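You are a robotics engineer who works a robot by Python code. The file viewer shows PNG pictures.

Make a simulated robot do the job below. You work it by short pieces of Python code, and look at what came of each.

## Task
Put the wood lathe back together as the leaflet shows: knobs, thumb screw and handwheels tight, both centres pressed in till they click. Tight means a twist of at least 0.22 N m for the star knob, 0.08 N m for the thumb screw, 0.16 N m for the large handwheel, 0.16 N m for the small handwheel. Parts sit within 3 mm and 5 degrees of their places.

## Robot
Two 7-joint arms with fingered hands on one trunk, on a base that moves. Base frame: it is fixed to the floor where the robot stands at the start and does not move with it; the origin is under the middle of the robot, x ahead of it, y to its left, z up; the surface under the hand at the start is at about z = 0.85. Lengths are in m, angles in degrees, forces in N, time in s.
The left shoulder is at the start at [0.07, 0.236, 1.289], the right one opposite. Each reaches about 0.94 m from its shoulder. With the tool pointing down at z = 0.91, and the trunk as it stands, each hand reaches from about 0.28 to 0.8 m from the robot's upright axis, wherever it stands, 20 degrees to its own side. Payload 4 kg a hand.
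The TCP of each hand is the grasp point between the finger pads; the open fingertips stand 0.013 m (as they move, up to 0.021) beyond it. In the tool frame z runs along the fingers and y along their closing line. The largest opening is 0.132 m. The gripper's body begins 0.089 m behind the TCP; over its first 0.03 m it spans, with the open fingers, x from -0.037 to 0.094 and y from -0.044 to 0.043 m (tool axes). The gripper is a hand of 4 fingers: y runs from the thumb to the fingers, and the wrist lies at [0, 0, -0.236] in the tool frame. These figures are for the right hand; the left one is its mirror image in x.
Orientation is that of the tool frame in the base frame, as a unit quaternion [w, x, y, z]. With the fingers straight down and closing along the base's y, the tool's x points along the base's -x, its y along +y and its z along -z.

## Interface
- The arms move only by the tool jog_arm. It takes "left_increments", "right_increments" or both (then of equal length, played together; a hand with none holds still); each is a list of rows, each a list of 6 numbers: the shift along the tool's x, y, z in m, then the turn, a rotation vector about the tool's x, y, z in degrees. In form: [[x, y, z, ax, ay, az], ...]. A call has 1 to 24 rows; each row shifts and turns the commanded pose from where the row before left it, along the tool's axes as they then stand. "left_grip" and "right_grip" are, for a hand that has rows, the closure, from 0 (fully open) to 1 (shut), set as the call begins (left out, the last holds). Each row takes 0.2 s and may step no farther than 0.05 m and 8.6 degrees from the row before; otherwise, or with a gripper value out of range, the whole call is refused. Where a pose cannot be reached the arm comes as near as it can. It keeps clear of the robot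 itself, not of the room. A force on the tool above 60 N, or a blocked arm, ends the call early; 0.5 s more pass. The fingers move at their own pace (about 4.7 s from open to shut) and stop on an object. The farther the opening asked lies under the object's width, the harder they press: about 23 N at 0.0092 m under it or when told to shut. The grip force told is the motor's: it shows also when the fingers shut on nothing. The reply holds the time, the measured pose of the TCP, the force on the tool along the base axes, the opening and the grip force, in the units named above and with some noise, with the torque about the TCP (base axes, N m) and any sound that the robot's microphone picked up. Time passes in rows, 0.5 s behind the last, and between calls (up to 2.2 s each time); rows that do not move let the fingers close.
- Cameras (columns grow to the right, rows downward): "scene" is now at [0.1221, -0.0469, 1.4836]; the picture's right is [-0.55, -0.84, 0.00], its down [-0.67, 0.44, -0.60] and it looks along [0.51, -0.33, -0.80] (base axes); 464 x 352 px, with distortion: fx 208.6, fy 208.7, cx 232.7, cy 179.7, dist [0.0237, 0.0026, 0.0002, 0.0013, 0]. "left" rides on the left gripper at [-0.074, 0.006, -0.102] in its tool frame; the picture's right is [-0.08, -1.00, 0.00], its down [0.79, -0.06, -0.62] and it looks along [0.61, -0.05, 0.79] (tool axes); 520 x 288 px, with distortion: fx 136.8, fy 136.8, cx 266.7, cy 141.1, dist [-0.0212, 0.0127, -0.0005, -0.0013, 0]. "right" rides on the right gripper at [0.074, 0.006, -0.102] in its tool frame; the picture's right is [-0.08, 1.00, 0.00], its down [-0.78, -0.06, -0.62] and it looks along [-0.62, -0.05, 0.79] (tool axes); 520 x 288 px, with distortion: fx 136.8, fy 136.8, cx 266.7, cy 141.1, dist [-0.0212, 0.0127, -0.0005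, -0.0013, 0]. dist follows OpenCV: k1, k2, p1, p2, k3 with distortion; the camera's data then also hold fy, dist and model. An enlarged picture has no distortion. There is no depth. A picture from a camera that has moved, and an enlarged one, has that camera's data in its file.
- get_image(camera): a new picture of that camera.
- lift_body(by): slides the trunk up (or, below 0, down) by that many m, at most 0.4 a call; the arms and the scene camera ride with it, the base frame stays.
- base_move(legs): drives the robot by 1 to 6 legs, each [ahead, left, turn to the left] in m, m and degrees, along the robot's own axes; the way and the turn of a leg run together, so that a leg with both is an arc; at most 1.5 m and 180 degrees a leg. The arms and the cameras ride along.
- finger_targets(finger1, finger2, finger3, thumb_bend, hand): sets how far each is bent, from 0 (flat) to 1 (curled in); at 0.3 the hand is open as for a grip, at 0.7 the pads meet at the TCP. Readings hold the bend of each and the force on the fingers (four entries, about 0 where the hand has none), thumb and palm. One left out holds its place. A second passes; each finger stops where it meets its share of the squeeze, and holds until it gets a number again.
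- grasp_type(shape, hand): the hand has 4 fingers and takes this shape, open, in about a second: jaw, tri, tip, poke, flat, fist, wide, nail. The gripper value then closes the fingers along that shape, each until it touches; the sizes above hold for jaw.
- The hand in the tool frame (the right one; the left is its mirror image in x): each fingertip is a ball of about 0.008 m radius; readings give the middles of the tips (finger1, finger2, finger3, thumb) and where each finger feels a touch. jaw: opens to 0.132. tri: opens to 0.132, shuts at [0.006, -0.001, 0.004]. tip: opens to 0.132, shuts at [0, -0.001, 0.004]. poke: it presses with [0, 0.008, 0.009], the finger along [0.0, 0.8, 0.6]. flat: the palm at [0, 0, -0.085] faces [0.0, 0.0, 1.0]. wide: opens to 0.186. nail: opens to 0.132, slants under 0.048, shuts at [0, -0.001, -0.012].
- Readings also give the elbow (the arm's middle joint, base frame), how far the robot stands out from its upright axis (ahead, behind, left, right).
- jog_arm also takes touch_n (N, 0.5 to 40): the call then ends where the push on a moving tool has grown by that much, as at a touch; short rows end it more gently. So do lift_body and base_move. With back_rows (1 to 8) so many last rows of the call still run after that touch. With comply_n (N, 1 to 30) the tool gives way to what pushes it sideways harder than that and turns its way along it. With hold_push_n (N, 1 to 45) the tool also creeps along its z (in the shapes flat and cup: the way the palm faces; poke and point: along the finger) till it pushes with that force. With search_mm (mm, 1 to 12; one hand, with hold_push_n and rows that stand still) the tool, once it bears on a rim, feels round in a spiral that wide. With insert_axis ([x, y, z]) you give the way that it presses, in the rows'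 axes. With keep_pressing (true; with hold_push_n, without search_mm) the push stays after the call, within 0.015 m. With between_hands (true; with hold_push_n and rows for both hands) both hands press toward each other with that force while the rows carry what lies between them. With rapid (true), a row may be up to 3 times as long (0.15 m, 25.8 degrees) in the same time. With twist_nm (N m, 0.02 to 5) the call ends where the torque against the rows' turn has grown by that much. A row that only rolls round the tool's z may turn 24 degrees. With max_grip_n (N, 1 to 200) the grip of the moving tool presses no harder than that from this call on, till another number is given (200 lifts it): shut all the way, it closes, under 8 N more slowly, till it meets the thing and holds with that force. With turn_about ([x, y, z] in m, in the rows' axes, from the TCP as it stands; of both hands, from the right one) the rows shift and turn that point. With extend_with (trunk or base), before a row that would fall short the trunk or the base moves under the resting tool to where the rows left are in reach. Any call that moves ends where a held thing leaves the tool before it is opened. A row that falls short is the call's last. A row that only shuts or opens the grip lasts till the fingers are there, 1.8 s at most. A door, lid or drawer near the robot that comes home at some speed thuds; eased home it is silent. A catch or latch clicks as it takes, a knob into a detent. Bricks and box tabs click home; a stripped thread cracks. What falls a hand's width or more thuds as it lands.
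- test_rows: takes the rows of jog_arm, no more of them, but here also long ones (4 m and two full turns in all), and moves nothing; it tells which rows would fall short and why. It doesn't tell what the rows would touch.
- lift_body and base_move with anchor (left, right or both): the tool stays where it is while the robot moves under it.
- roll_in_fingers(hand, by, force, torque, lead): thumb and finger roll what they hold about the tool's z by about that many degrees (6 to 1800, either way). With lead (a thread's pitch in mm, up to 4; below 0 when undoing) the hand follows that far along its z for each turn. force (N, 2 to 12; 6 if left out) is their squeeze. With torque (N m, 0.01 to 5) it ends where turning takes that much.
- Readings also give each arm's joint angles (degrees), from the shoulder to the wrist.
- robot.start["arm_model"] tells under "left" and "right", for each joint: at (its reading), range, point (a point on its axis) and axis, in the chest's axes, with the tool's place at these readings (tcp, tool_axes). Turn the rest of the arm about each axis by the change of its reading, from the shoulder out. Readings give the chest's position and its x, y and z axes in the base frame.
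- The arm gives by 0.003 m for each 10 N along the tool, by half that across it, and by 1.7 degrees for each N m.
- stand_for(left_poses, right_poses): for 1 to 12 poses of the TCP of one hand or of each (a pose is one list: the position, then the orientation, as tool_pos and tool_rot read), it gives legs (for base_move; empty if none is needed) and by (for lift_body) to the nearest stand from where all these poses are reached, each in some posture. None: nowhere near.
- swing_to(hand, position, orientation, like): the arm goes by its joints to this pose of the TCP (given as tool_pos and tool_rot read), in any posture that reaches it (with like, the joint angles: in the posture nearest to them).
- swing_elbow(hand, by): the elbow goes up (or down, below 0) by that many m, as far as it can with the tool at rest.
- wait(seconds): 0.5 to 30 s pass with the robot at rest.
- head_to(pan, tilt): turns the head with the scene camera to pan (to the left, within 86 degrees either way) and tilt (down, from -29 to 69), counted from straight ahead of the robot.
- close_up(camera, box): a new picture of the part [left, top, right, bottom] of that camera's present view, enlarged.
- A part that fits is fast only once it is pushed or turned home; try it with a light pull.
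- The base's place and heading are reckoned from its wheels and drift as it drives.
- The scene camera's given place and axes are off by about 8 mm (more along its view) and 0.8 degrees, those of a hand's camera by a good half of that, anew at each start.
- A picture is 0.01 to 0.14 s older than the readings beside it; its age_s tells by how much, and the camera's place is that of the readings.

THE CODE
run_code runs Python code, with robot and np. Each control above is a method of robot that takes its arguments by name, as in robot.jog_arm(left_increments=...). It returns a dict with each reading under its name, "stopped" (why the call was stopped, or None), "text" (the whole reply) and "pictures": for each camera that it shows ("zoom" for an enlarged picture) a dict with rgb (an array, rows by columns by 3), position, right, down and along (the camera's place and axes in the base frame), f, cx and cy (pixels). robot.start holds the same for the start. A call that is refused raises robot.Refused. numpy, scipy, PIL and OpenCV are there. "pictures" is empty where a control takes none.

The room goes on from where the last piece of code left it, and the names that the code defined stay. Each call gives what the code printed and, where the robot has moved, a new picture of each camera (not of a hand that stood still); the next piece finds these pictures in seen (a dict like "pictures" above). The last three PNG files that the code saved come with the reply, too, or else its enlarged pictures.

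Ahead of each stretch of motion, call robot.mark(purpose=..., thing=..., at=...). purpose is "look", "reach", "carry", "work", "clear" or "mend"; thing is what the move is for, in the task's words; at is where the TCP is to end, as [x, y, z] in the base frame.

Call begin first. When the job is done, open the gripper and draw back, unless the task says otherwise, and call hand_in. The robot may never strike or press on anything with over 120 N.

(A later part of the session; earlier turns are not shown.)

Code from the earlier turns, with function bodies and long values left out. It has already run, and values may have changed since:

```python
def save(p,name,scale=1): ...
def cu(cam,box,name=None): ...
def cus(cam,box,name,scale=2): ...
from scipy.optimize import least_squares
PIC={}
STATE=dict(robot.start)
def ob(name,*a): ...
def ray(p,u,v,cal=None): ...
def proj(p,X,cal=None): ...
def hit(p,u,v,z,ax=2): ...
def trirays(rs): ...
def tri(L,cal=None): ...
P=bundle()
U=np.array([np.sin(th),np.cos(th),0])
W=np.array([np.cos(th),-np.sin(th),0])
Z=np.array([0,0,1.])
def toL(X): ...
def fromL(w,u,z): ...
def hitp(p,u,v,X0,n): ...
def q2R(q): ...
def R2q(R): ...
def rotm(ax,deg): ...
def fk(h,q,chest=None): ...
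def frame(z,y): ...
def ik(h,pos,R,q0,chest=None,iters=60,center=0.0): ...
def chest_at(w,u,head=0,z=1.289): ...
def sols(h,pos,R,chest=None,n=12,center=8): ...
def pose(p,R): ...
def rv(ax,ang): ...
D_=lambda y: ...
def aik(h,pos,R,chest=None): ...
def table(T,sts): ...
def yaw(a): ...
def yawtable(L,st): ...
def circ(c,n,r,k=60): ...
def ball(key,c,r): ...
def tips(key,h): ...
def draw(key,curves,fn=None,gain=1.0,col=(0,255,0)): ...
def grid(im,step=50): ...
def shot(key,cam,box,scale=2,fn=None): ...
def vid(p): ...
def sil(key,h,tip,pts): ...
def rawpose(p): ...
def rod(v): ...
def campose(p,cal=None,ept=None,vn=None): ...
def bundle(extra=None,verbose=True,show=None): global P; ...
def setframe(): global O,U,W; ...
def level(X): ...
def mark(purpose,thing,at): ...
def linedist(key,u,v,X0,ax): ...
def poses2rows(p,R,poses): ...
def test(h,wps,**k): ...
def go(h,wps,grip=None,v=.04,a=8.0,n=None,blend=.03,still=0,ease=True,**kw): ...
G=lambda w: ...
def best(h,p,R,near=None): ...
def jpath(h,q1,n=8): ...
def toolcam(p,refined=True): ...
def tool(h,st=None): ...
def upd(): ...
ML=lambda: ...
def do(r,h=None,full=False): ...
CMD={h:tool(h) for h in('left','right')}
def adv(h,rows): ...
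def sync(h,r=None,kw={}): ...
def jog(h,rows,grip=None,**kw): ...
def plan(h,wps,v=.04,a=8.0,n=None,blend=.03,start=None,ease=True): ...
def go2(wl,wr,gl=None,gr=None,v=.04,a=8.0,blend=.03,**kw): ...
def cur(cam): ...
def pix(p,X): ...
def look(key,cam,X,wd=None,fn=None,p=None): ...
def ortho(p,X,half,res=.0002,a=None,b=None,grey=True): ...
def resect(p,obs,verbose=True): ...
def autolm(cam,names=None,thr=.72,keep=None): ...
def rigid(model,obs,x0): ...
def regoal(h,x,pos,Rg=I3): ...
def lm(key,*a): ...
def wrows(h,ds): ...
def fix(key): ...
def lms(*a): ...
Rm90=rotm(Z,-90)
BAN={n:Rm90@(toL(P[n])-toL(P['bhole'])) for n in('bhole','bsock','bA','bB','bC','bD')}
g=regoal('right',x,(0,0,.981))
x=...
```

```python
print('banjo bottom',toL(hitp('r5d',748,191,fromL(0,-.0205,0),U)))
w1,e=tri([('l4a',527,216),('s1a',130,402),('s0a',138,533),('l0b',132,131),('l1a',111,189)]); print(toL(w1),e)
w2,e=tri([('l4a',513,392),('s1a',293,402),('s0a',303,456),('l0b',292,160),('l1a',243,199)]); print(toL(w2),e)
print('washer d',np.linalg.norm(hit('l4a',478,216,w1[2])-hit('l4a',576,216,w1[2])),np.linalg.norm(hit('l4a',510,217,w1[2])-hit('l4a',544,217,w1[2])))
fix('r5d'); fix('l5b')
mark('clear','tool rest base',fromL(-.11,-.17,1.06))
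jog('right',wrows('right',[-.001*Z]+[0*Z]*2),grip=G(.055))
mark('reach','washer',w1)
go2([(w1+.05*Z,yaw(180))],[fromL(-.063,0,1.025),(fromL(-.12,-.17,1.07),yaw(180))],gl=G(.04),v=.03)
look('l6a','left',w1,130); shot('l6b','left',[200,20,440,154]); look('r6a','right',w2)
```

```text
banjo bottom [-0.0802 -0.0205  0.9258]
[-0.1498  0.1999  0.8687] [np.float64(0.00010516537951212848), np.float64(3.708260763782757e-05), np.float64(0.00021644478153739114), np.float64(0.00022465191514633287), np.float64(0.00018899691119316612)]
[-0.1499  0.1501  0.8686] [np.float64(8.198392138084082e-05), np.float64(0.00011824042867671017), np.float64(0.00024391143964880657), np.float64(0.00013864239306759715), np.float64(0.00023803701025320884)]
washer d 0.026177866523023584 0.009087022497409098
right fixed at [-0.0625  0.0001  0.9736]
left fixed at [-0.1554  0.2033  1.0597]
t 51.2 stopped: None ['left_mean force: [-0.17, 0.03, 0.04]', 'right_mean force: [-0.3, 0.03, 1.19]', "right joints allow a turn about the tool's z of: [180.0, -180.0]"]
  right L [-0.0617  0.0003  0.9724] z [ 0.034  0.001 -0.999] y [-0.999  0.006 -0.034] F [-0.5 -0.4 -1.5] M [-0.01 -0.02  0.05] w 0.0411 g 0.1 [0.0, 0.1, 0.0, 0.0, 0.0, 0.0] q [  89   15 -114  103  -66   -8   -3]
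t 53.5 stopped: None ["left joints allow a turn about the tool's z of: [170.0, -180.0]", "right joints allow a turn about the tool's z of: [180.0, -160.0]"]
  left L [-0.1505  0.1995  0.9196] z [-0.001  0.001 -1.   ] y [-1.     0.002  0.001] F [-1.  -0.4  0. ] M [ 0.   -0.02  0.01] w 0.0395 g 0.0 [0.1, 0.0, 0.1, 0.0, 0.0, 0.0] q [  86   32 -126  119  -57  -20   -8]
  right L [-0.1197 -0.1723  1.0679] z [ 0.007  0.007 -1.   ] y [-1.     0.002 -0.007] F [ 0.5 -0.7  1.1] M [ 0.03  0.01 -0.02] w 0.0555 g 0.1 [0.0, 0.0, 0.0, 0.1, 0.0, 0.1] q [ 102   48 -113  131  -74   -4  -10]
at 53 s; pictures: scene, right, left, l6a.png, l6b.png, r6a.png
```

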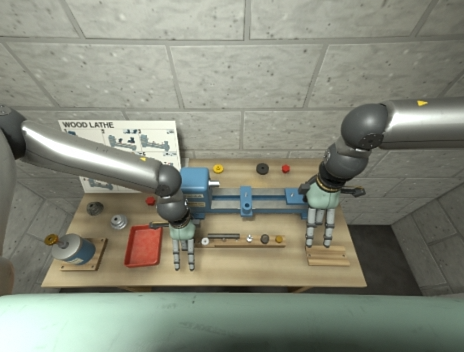

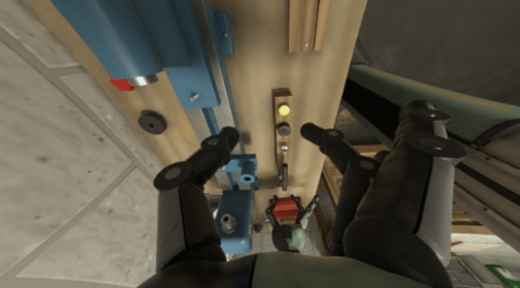

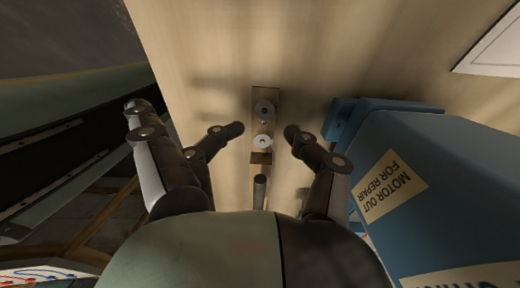

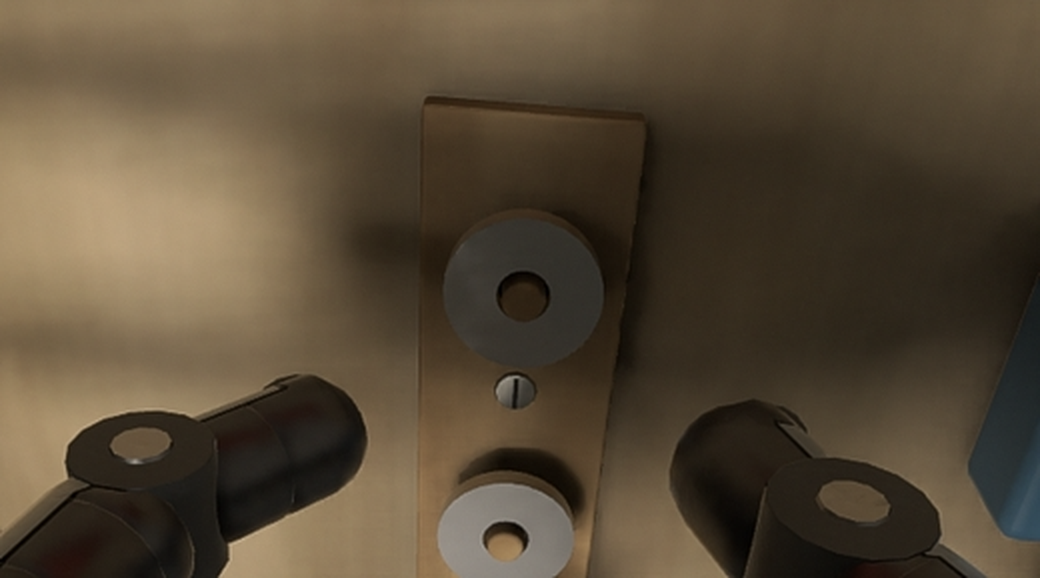

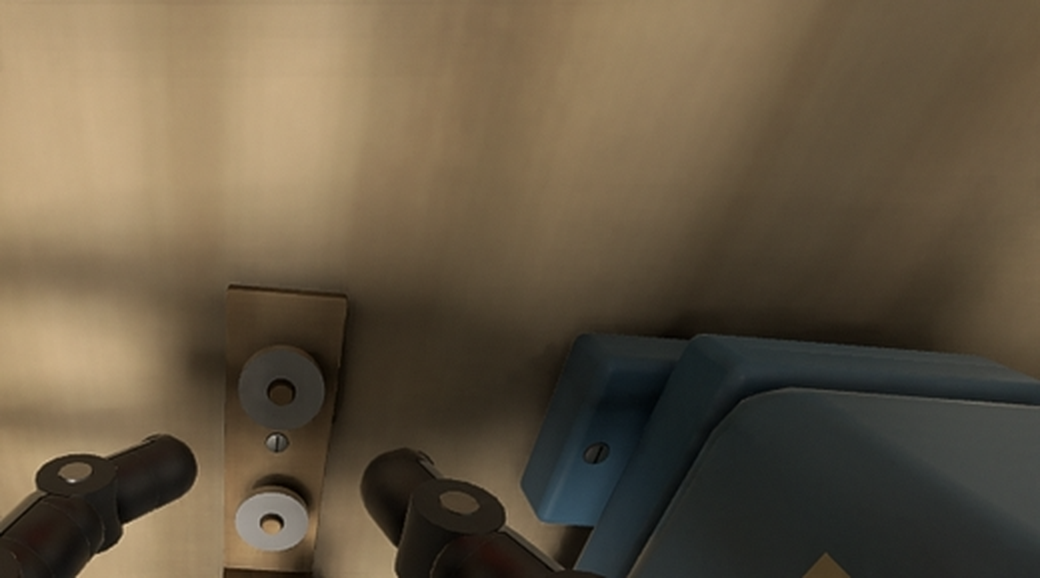

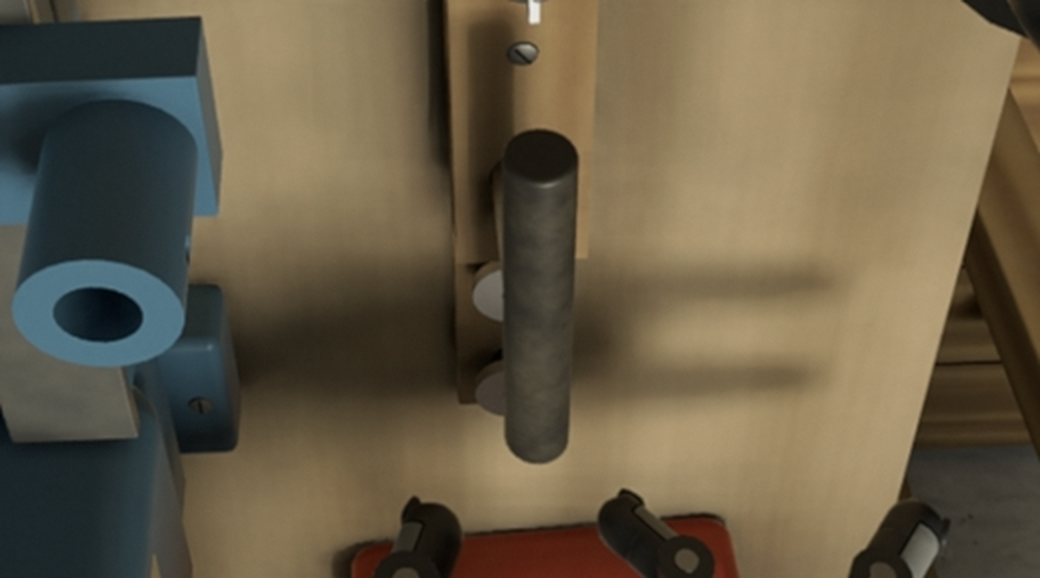

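```python
P['w1']=w1; P['w2']=w2
lms('peg1','l6a',522,298,'peg2','l6a',506,545,'rs0','l6a',516,391,'footL','l6b',596,453,'w1','l6a',523,295); fix('l6a'); print(STATE['left_fingertips'])
g=w1*[1,1,0]+.872*Z-.001*W
mark('reach','washer',g)
go('left',[(g,yaw(180))],grip=G(.034),v=.01)
jog('left',[[0]*6],grip=1,max_grip_n=9)
assert .02<STATE['left_width']<.028
mark('carry','washer',fromL(0,0,.957))
go('left',[g+.03*Z],v=.008)
look('l6c','left',g+.026*Z,130); draw('l6c',[],gain=1.4)
wp=[fromL(-.155,.19,.96),(fromL(-.15,.08,1.0),yaw(195)),(fromL(-.08,.0,1.012),yaw(250)),(fromL(-.01,0,1.005),yaw(270)),(fromL(0,-.001,.978),yaw(270))]
test('left',wp,v=.03)
```

```text
left resect [ 0.   0.3 -0. ] [-0.01 -0.01  0.06] res [0.5 0.2 0.2 0.1 0.2]
left fixed at [-0.1504  0.1993  0.9199]
[[-0.0229, 0.1007, -0.0111], [0.0006, 0.0267, 0.0054], [0.0234, 0.103, -0.012], [-0.0001, -0.0287, 0.0039]]
t 55.0 stopped: None ["left joints allow a turn about the tool's z of: [160.0, -200.0]"]
  left L [-0.1507  0.2006  0.8707] z [-0.002 -0.002 -1.   ] y [-1.     0.002  0.002] F [ 0.  -0.4 -0.8] M [ 0.03 -0.02 -0.01] w 0.0336 g 0.1 [0.0, 0.1, 0.1, 0.0, 0.1, 0.0] q [  78   32 -124  112  -55  -24  -14]
t 56.5 stopped: None ['left_mean force: [0.36, 0.23, 0.19]', 'left_touch: [-, [0.0012, 0.0115, 0.0033], -, [-0.0015, -0.0131, 0.0029]]', 'right_mean force: [-0.07, 0.12, -0.13]', "left joints allow a turn about the tool's z of: [160.0, -200.0]"]
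  left L [-0.1508  0.2009  0.8706] z [-0.001 -0.001 -1.   ] y [-1.     0.002  0.001] F [-0.3  1.4 -0.7] M [ 0.   -0.03  0.01] w 0.0222 g 8.3 [0.1, 6.4, 0.0, 0.0, 6.5, 0.0] q [  78   32 -124  112  -55  -24  -14]
t 58.5 stopped: None ['left_touch: [-, [0.0018, 0.0122, 0.0043], -, [-0.0013, -0.0119, 0.0038]]', "left joints allow a turn about the tool's z of: [170.0, -190.0]"]
  left L [-0.1512  0.2015  0.9006] z [-0.001  0.    -1.   ] y [-1.     0.001  0.001] F [-0.   0.5  0.7] M [-0.02 -0.01  0.  ] w 0.0221 g 9.1 [0.0, 7.4, 0.1, 0.1, 7.6, 0.0] q [  81   34 -123  117  -58  -23  -11]
18 rows: every row is in reach
left fingertips at the last pose, as now bent (base frame): [[0.508, -0.39, 0.975], [0.537, -0.333, 0.974], [0.554, -0.394, 0.975], [0.54, -0.295, 0.976]]
at 59 s; pictures: scene, left, l6c.png
```

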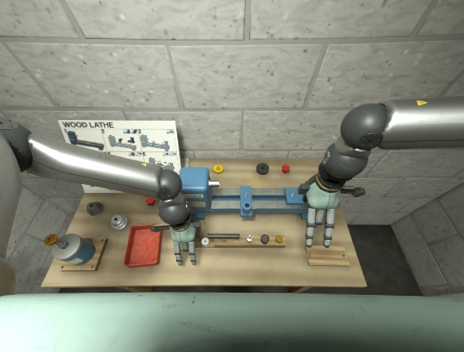

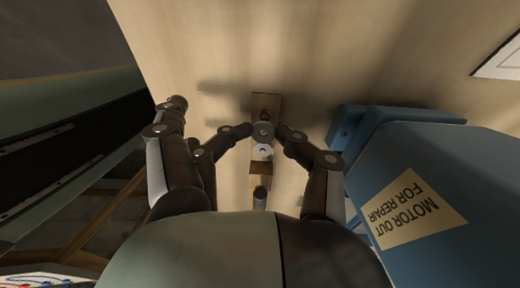

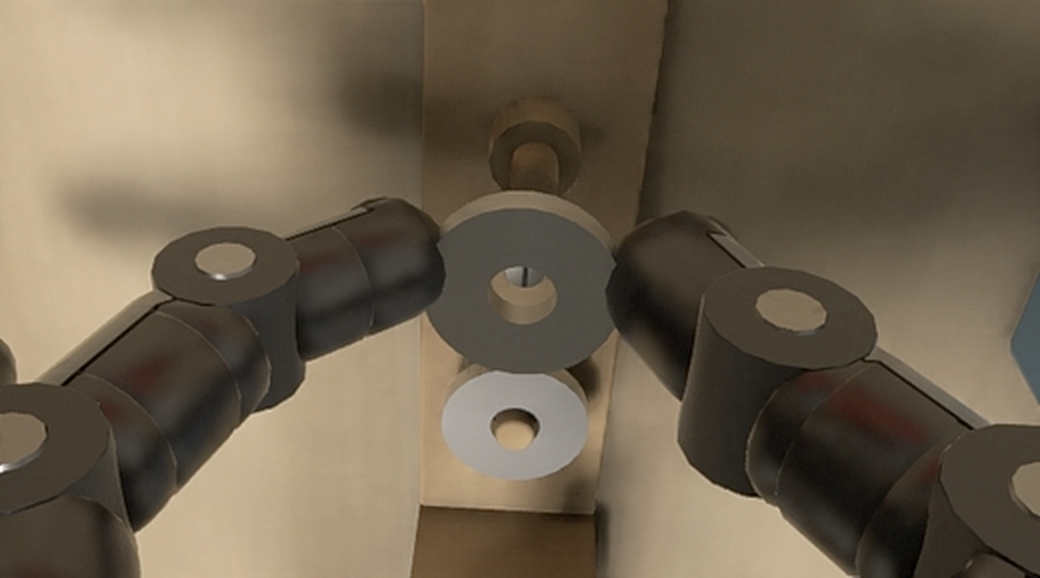

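```python
go('left',wp,v=.03,blend=.02)
look('l7a','left',P['stud1']+.008*Z,110); draw('l7a',[],gain=1.4); look('r7a','right',P['stud1']+.008*Z); draw('r7a',[],gain=1.4); look('s7a','scene',P['stud1']+.008*Z)
```

```text
t 62.6 stopped: None ['left_touch: [-, [0.0011, 0.0111, 0.0034], -, [-0.0005, -0.0121, 0.0022]]', "left joints allow a turn about the tool's z of: [270.0, -100.0]"]
  left L [-0.     -0.0008  0.9773] z [ 0.003 -0.001 -1.   ] y [-0.001 -1.     0.001] F [0.2 0.2 0. ] M [-0.03 -0.    0.02] w 0.0221 g 9.4 [0.1, 7.4, 0.0, 0.1, 7.4, 0.0] q [  88    0 -113   78  -67    3   79]
at 63 s; pictures: scene, left, l7a.png, r7a.png, s7a.png
```

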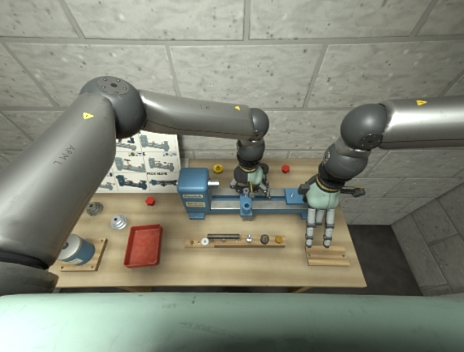

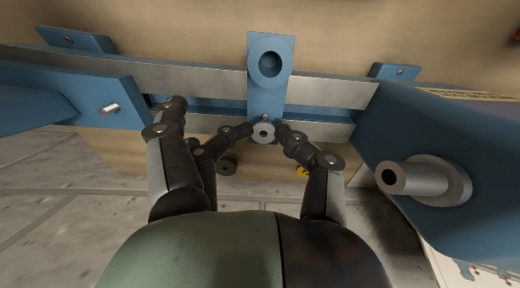

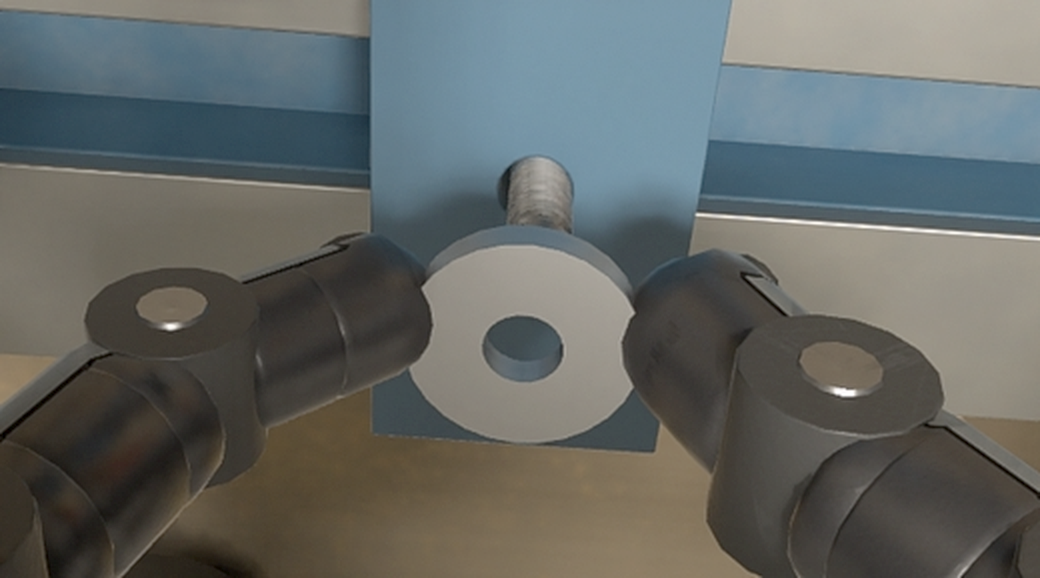

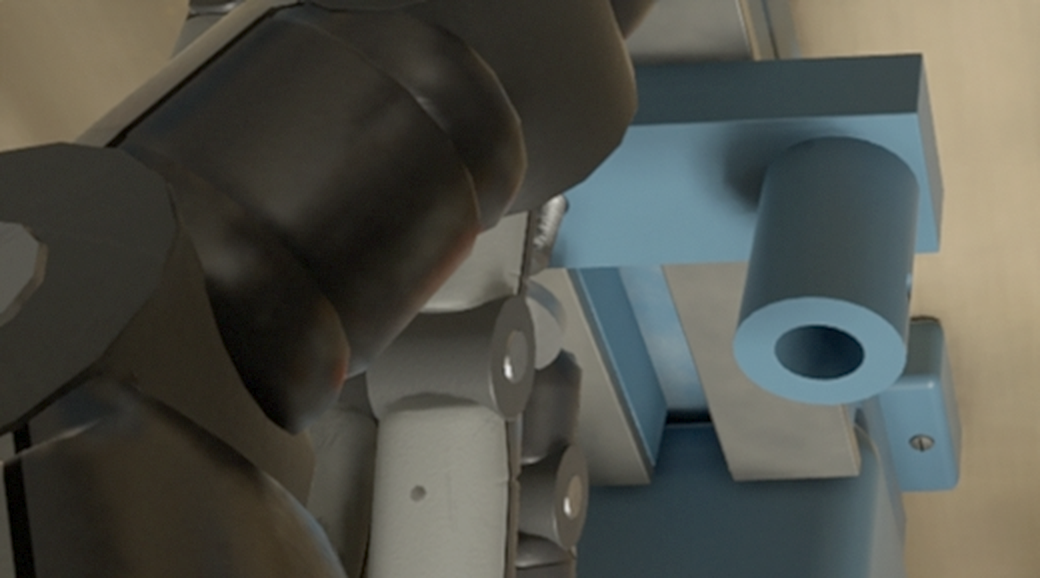

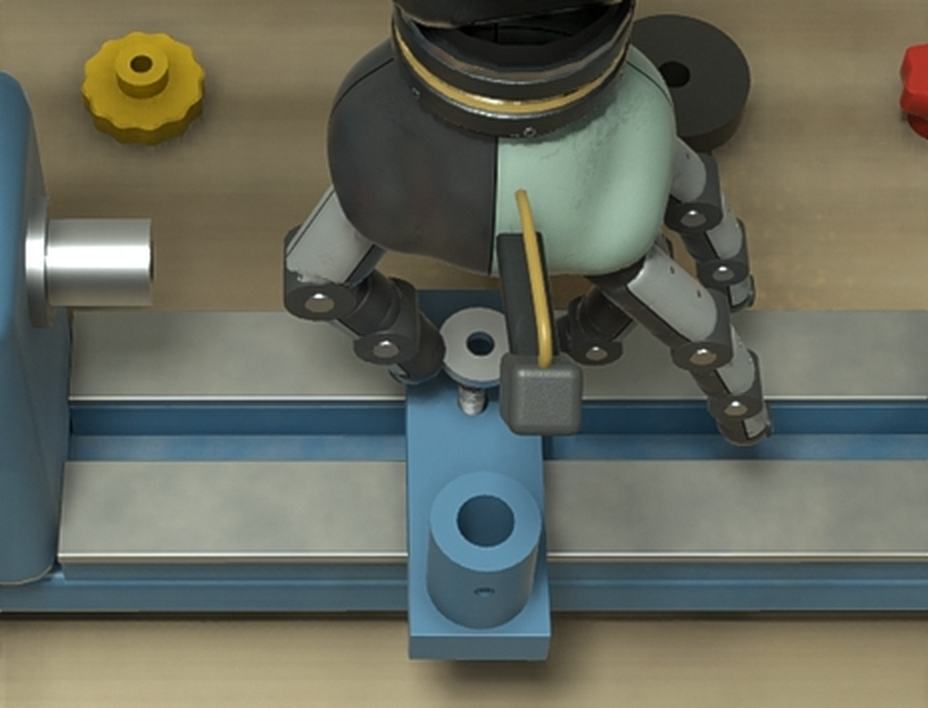

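```python
shot('l7b','left',[30,20,210,125]); shot('l7c','left',[235,20,435,130]); shot('l7d','left',[360,135,500,215])
```

```text
at 63 s; pictures: l7b.png, l7c.png, l7d.png
```

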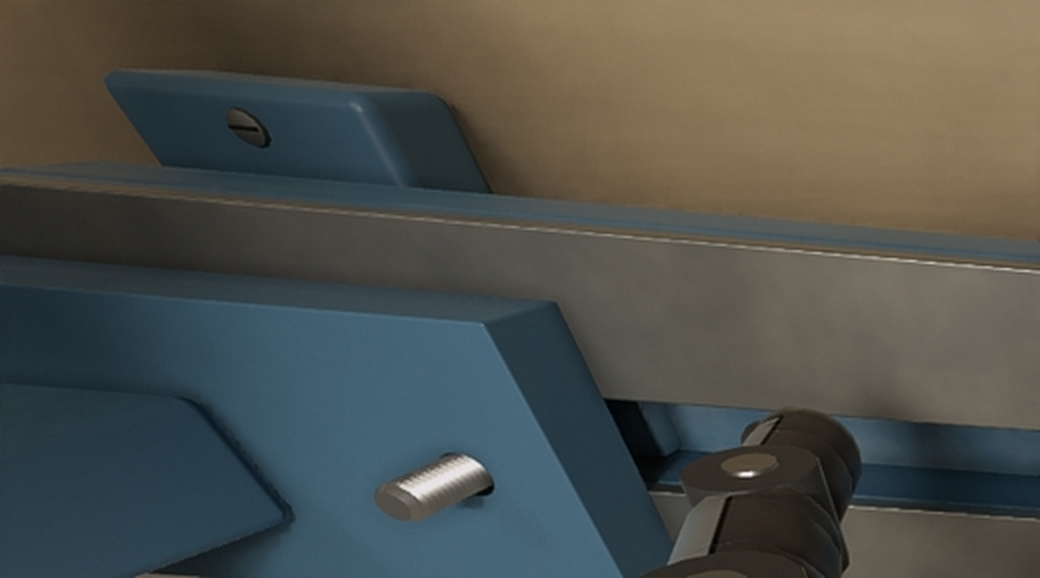

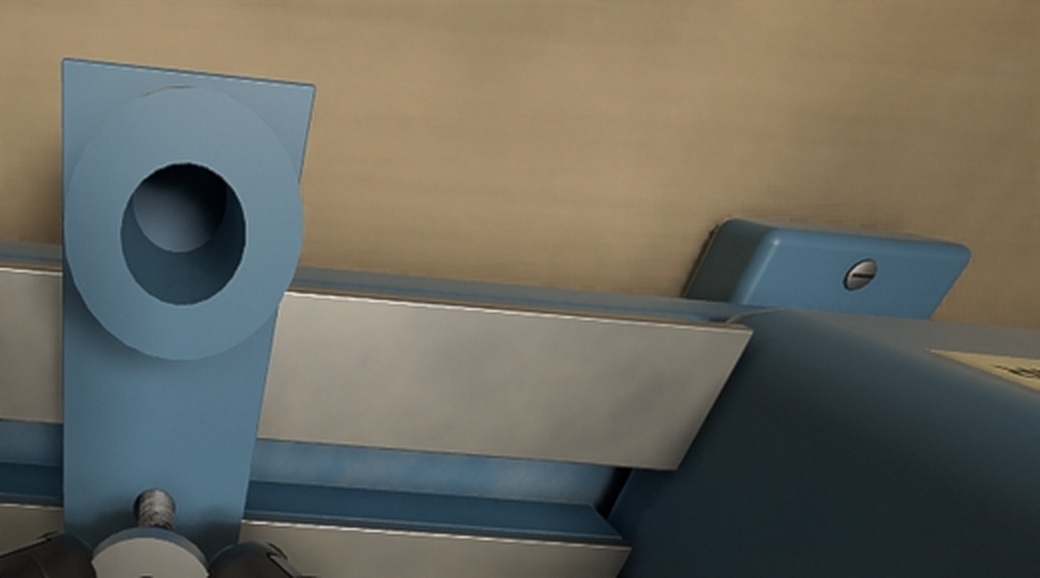

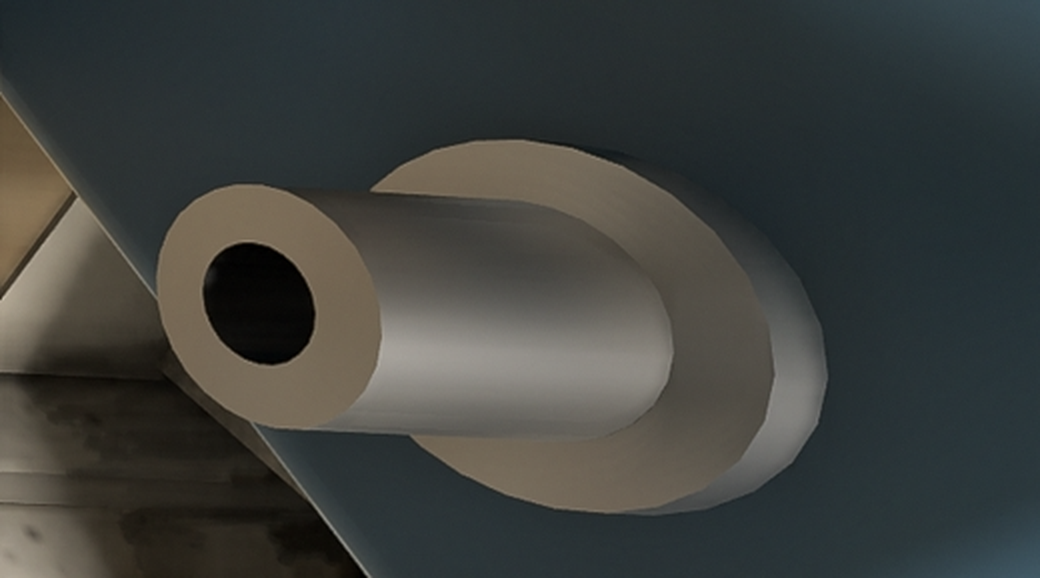

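```python
ob('spin','l7d',256.2,302.7,'r0t1',721,294); ob('stud2','l7b',393,503); ob('footR','l7b',248,127); ob('footL','l7c',861,274,'r7a',921,442,'r6a',199,406)
ob('wayFL','l7c',754,328,'r7a',861,474,'s7a',60,553,'r1b',838,484,'r0b',668,491,'s1e',726,577,'s0d',645,617); ob('wayFLi','l7c',677,470,'r7a',735,480,'r0t1',590,99)
ob('sock0','l7c',183,235,'r7a',819,352,'s7a',485,521,'r6a',97,314); ob('rs1','r6a',522,53); ob('smallw','s7a',141,64)
ob('pD','l7c',63,61,'r7a',917,114,'s7a',551,638,'r6a',195,77); ob('pC','l7c',315,87,'r7a',938,250,'s7a',410,636,'r6a',217,214)
bundle(level,show=['stud1','spin','sock0','pD','pC','wayFL','wayFLi'])
from scipy.ndimage import map_coordinates, gaussian_filter
def edges(key,pts3,rng=6):
    p=PIC[key]; im=gaussian_filter(np.sqrt(p['rgb'].astype(float)),(1,1,0)); uv=proj(p,pts3); t=np.gradient(uv,axis=0); n=np.c_[t[:,1],-t[:,0]]; n/=np.linalg.norm(n,axis=1)[:,None]
    s=np.arange(-rng,rng+.01,.25); S=uv[:,None]+s[None,:,None]*n[:,None]
    v=np.stack([map_coordinates(im[...,c],[S[...,1],S[...,0]],order=3,mode='nearest') for c in range(3)],-1); gm=np.linalg.norm(np.gradient(v,axis=1),axis=2)
    i=gm.argmax(1); ok=(i>1)&(i<len(s)-2)&(gm.max(1)>.02); return S[np.arange(len(uv)),i][ok]
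def fitrings(rings,c,n,free_n=False,rng=(10,5,3),pts=None):
    # rings: (key, offset along n, radius[, mask function])
    c=np.array(c,float); n=np.array(n,float)
    for rg in rng:
        E=[]
        for j,rr in enumerate(rings):
            q=circ(c+rr[1]*n,n,rr[2],90); e=edges(rr[0],q,rg) if pts is None else np.array(pts[j],float)
            if len(rr)>3: e=e[[bool(rr[3](*uv)) for uv in e]]
            o,R=campose(PIC[rr[0]]); p=PIC[rr[0]]; d=np.c_[(e[:,0]-p['cx'])/p['f'],(e[:,1]-p['cy'])/p['f'],np.ones(len(e))]@R.T; E.append((o,d,rr[1],rr[2]))
        def res(x):
            nn=rod(x[3:])@n; r=[x[3:]/np.radians(20 if free_n else .02)*.1]
            for o,d,off,rad in E:
                cc=c+x[:3]+off*nn; X=o+d*(((cc-o)@nn)/(d@nn))[:,None]; r.append((np.linalg.norm(X-cc,axis=1)-rad)*1000)
            return np.concatenate(r)
        s=least_squares(res,np.zeros(6),loss='cauchy',f_scale=.08,x_scale=.001); c=c+s.x[:3]; n=rod(s.x[3:])@n
    print('centre',toL(c),'n',ML()@n,'med res',np.median(np.abs(s.fun)).round(3),len(s.fun)); return c,n
c0=hit('l7a',523,349,.9745); print(toL(c0))
c,n=fitrings([('l7a',0,.013),('l7a',0,.0045)],c0,Z); c2,n2=fitrings([('l7a',0,.013),('l7a',0,.0045)],c0,Z,True)
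print(toL(toolcam('l7a')[0]))
for k in('l7a','r7a','s7a'): draw(k,[circ(c,n,.013),circ(c,n,.0045),circ(c-.004*n,n,.013),circ(fromL(0,0,.942),Z,.004)],gain=1.3)
```

```text
scene [ -5.1  -3.9 -16.6] [-0.1  -0.19 -0.06]
left [  4.5   4.4 -10.5] [ 0.42 -0.19 -0.01]
right [-4.3  1.   3.8] [ 0.5   0.39 -0.37]
tip r 0.008483713395228793 sil rms 0.0005468640061417125 cost 156.83691510126846 EPT {0: array([ 0.0017, -0.004 , -0.0043]), 1: array([0., 0., 0.])} O [ 0.5385 -0.3159  0.    ] th 5.612401818375541
('right', 1) [-0.8  0.4  0.3] [ 0.07 -0.07  0.1 ]
('right', 1) [ 0.4 -0.4 -0.1] [ 0.03  0.07 -0.02]
('right', 1) [-0.   0.1  0.3] [ 0.07  0.09 -0.  ]
('right', 1) [ 1.3 -0.5  0.5] [0.03 0.03 0.07]
('scene', 1) [-0.3  0.1  0.2] [ 0.01 -0.02 -0.01]
stud1 [0.     0.     0.9587] [0.2 0.  0.  0.4 0.2 0.4]
l2BL [-0.0483  0.2136  0.9498] [0.2 1.2 0.1]
l2TR [-0.048   0.1458  0.9798] [0.2 1.  0.2]
spin [-0.0001  0.0958  1.0255] [0. 0.]
wayFL [-0.0451  0.1288  0.9258] [0.1 0.3 1.1 0.6 0.4 1.  0.4]
wayFLi [-0.0113  0.1297  0.9255] [0.  0.1 0.1]
sock0 [-0.0616  0.0002  0.9828] [0.2 0.2 0.1 0.1]
pD [-0.0795 -0.0204  0.9426] [0.2 0.1 0.6 0.1]
pC [-0.0791  0.0213  0.9422] [0.  0.1 0.1 0.2]
[ 0.0031 -0.0008  0.9745]
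centre [ 0.0032 -0.0008  0.9744] n [-0.0001 -0.0001  1.    ] med res 0.067 160
centre [ 0.0026 -0.0009  0.9753] n [-0.0029 -0.0394  0.9992] med res 0.084 166
[ 0.     -0.0013  0.978 ]
at 63 s; pictures: l7a.png, r7a.png, s7a.png
```

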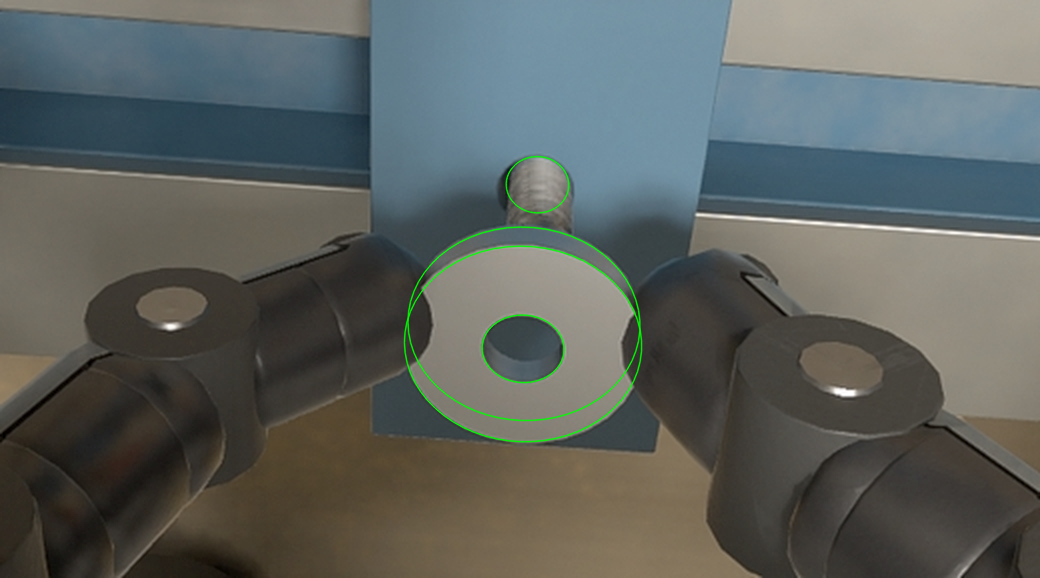

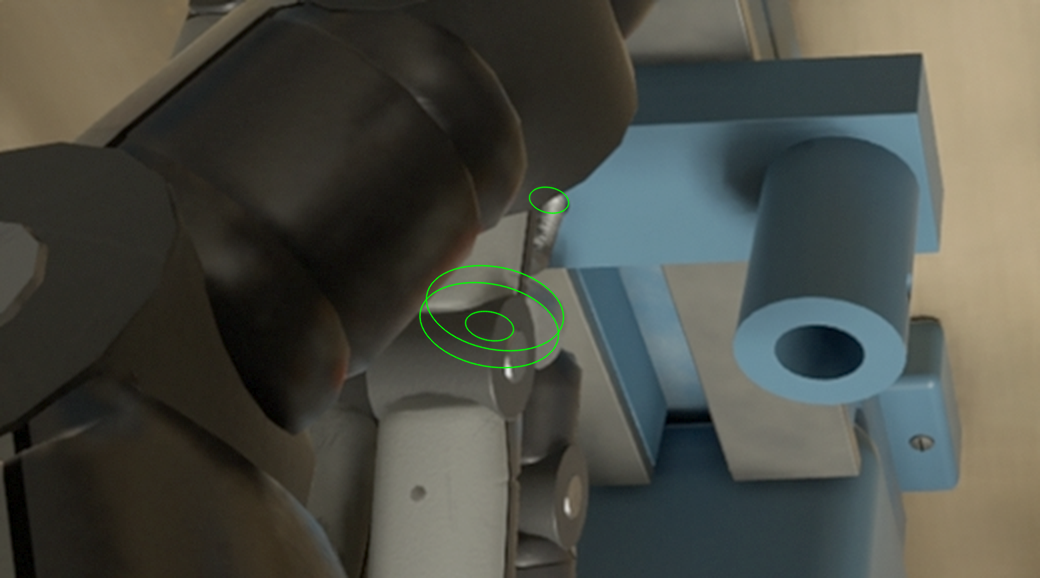

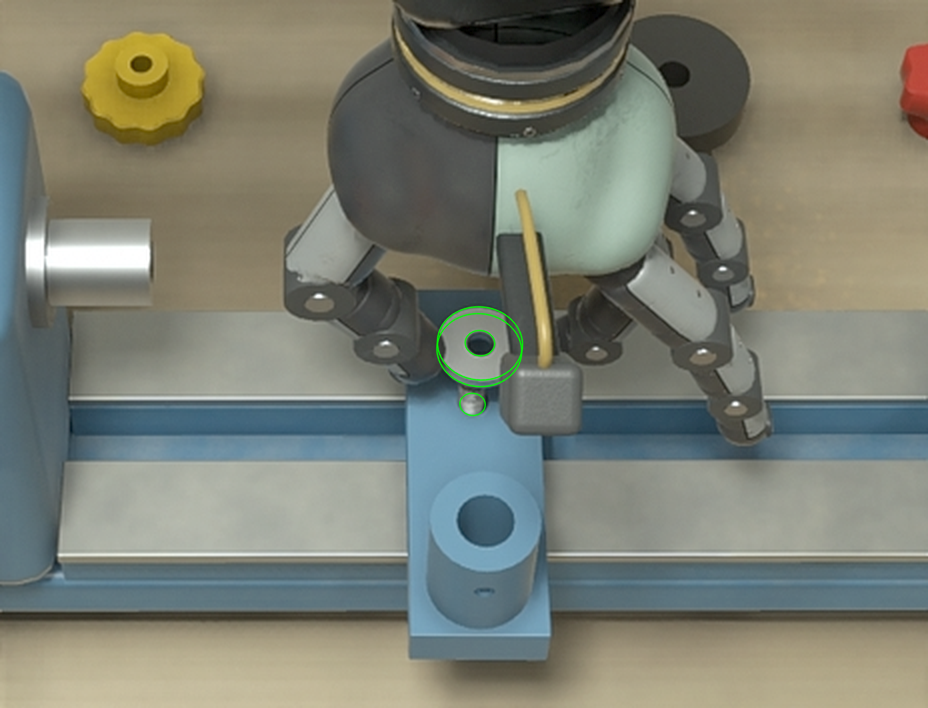

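```python
t,R=toolcam('l6c'); cc,_=fitrings([('l6c',0,.013),('l6c',0,.0045)],hit('l6c',522,296,t[2]-.0035),Z); print('in hand then',R.T@(cc-t)); t,R=toolcam('l7a'); print('now',R.T@(c-t))
fix('l7a')
r=jog('left',wrows('left',[-.003*W+.0012*U-.004*Z,-.004*Z]+[-.0021*Z]*6),touch_n=2.5)
look('l8a','left',P['stud1'],110); draw('l8a',[],gain=1.4)
```

```text
centre [-0.1509  0.1983  0.8971] n [-0.0003  0.      1.    ] med res 0.084 170
in hand then [ 0.003  -0.0005  0.0035]
now [ 0.0032 -0.0005  0.0036]
left fixed at [ 0.     -0.0013  0.978 ]
t 65.3 stopped: None ['left_touch: [-, [0.0005, 0.0118, 0.0035], -, [-0.0012, -0.0132, 0.0034]]', "left joints allow a turn about the tool's z of: [270.0, -100.0]"]
  left L [-0.0025  0.003   0.958 ] z [ 0.006 -0.002 -1.   ] y [-0.001 -1.     0.002] F [ 0.  -0.5  0.5] M [ 0.01  0.   -0.02] w 0.0224 g 9.0 [0.0, 7.3, 0.1, 0.0, 7.6, 0.0] q [  86    0 -114   77  -66    1   78]
at 65 s; pictures: scene, left, l8a.png
```

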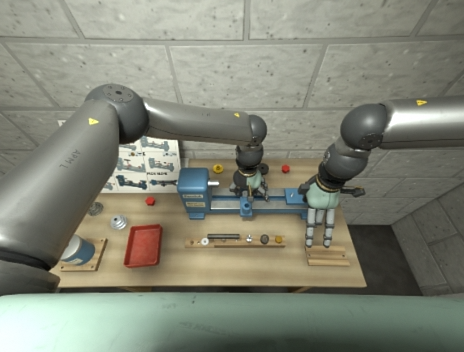

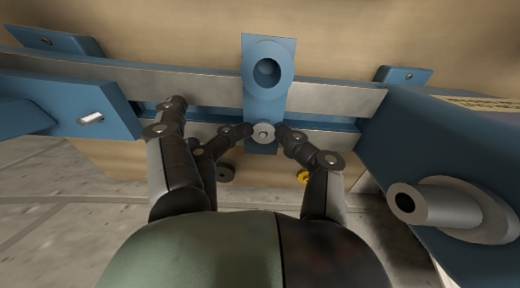

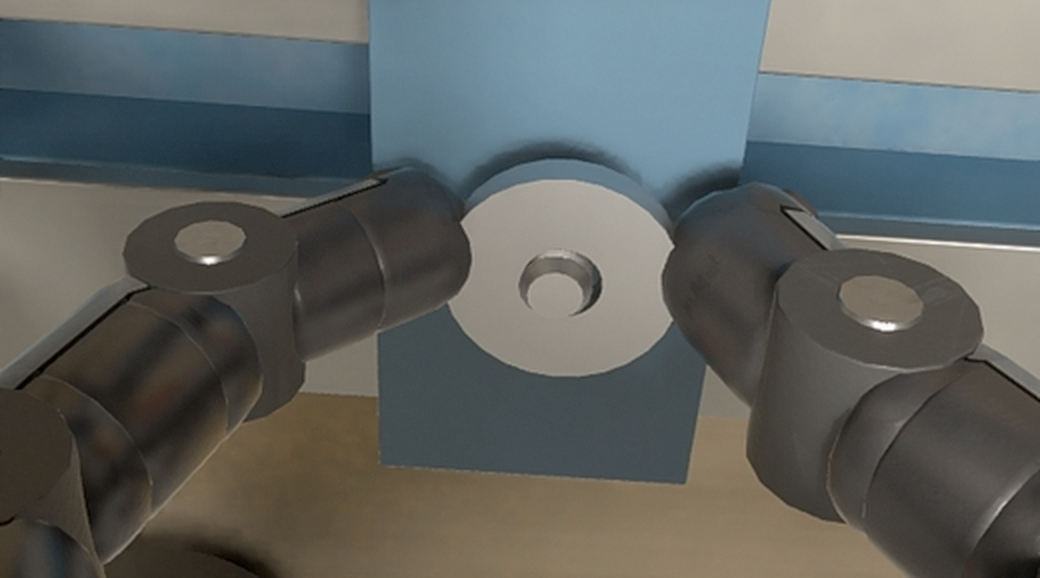

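```python
mark('clear','washer',fromL(0,0,1.05))
jog('left',[[0]*6],grip=G(.045))
look('x1','left',P['stud1'],110); draw('x1',[circ(fromL(0,0,.9465),Z,.013)],gain=1.4)
look('s8a','scene',P['knob1']); 
print('leaflet foot',toL(hit('s1e',0,418,.851)),toL(hit('s1e',380,416,.851)))
sp=dict(robot.start['pictures']['scene'],cam='scene',ep=0); PIC['s00']=sp
print('leaflet top',toL(tri([('s1f',1284,121),('s00',128,109)])[0]))
k1=toL(P['knob1']); print(k1)
wl=[fromL(-.003,0,1.02),(fromL(-.04,.005,1.10),yaw(265)),(fromL(-.06,.2,1.11),yaw(250)),(fromL(-.03,.385,1.10),yaw(240)),(fromL(k1[0],k1[1],.925),yaw(240))]
wr=[(fromL(-.14,-.1,1.05),yaw(180)),(fromL(-.16,.1,1.0),yaw(180)),(fromL(-.15,.15,.965),yaw(180)),(w2+.05*Z,yaw(180))]
test('left',wl); test('right',wr)
```

```text
t 67.0 stopped: None ['left_mean force: [-0.09, 0.02, -0.06]', 'right_mean force: [0.14, -0.18, 0.1]', "left joints allow a turn about the tool's z of: [270.0, -100.0]"]
  left L [-0.0026  0.0027  0.9576] z [ 0.006 -0.002 -1.   ] y [-0.002 -1.     0.002] F [-0.2  0.4  0.5] M [-0.05 -0.01  0.  ] w 0.0449 g 0.1 [0.1, 0.1, 0.0, 0.0, 0.0, 0.0] q [  86    0 -114   77  -66    1   78]
leaflet foot [0.0663 0.4452 0.851 ] [0.0668 0.287  0.851 ]
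leaflet top [0.2184 0.2598 1.111 ]
[0.0142 0.3841 0.8777]
19 rows: every row is in reach
left fingertips at the last pose, as now bent (base frame): [[0.511, -0.002, 0.937], [0.572, 0.043, 0.921], [0.55, -0.027, 0.935], [0.608, 0.094, 0.923]]
11 rows: every row is in reach
right fingertips at the last pose, as now bent (base frame): [[0.3, -0.165, 0.931], [0.368, -0.148, 0.914], [0.304, -0.119, 0.931], [0.441, -0.155, 0.916]]
at 67 s; pictures: scene, left, x1.png, s8a.png
```

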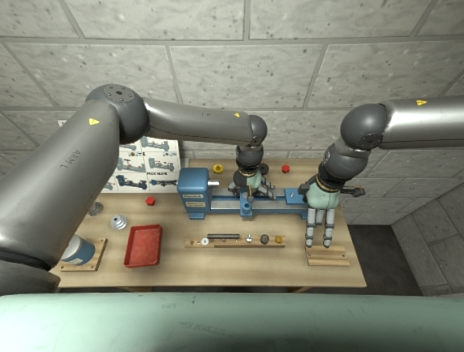

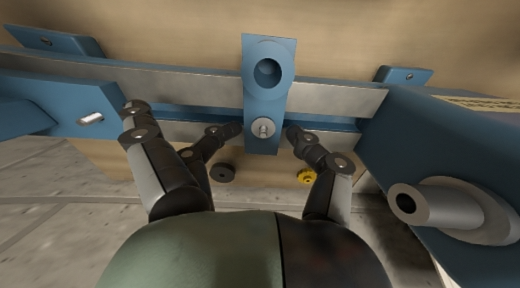

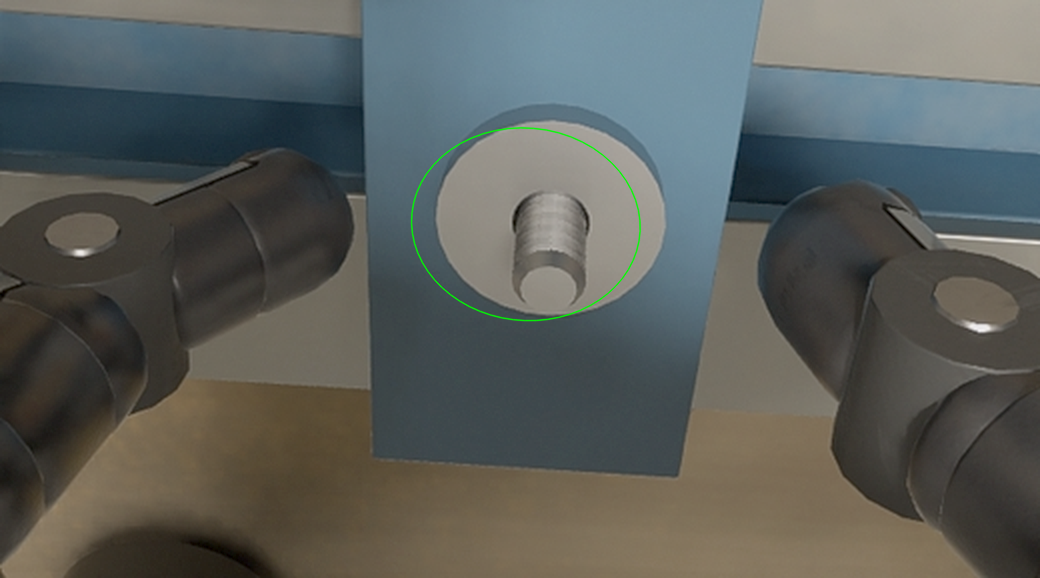

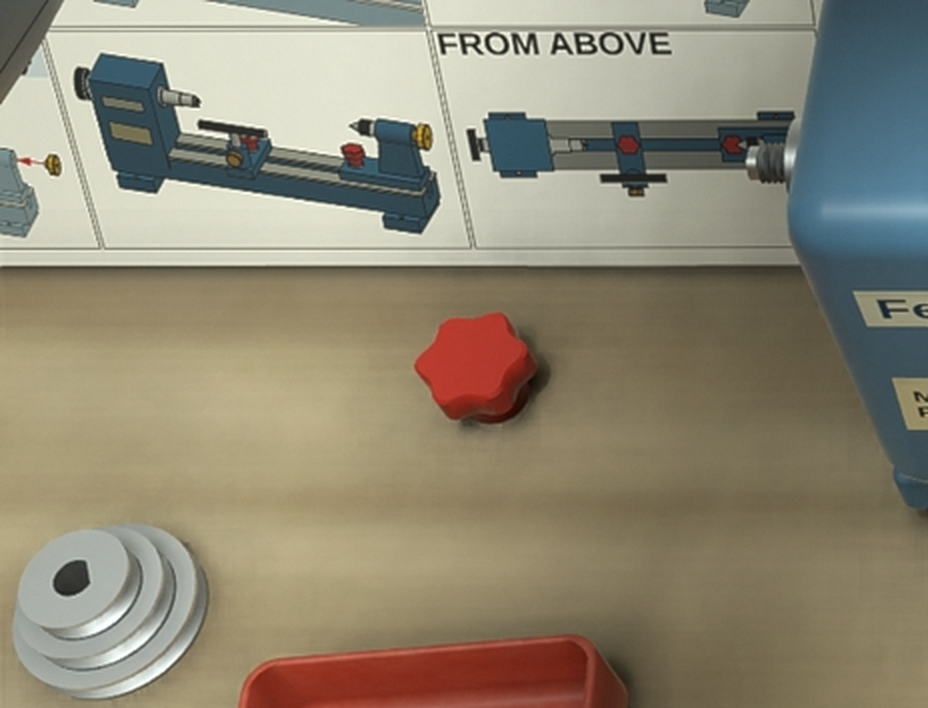

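```python
def both(L,Rr,gl=None,gr=None,**kw):
    n=max(len(L),len(Rr)); L=L+[[0.]*6]*(n-len(L)); Rr=Rr+[[0.]*6]*(n-len(Rr))
    for i in range(0,n,24):
        k=dict(kw)
        if i==0 and gl is not None: k['left_grip']=float(gl)
        if i==0 and gr is not None: k['right_grip']=float(gr)
        r=do(robot.jog_arm(left_increments=L[i:i+24],right_increments=Rr[i:i+24],**k),['left','right'])
        adv('left',L[i:i+24]); adv('right',Rr[i:i+24]); sync('left',r,kw); sync('right',r,kw)
        if r['stopped']: break
    return r
Z6=[[0.]*6]
mark('reach','washer',w2)
both(plan('left',wl)[0],Z6*8+plan('right',wr,v=.03)[0],gl=G(.05),gr=G(.04))
look('r9a','right',w2,150); look('l9a','left',P['knob1'],110); shot('r9b','right',[60,20,340,175])
```

```text
t 72.8 stopped: None ["left joints allow a turn about the tool's z of: [190.0, -170.0]", "right joints allow a turn about the tool's z of: [170.0, -190.0]"]
  left L [0.0147 0.3866 0.9258] z [ 0.002 -0.001 -1.   ] y [-0.497 -0.868  0.   ] F [0.9 0.6 0. ] M [ 0.01  0.   -0.03] w 0.0505 g 0.0 [0.0, 0.0, 0.0, 0.1, 0.1, 0.0] q [  90   47 -125   88  -55    1   12]
  right L [-0.1488  0.1505  0.9175] z [ 0.002  0.    -1.   ] y [-1.     0.002 -0.002] F [-0.8  0.8  0.3] M [0.02 0.02 0.  ] w 0.0388 g 0.0 [0.0, 0.0, 0.1, 0.1, 0.1, 0.0] q [  82  -11 -117   89  -64   -8   10]
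at 73 s; pictures: scene, right, left, r9a.png, l9a.png, r9b.png
```

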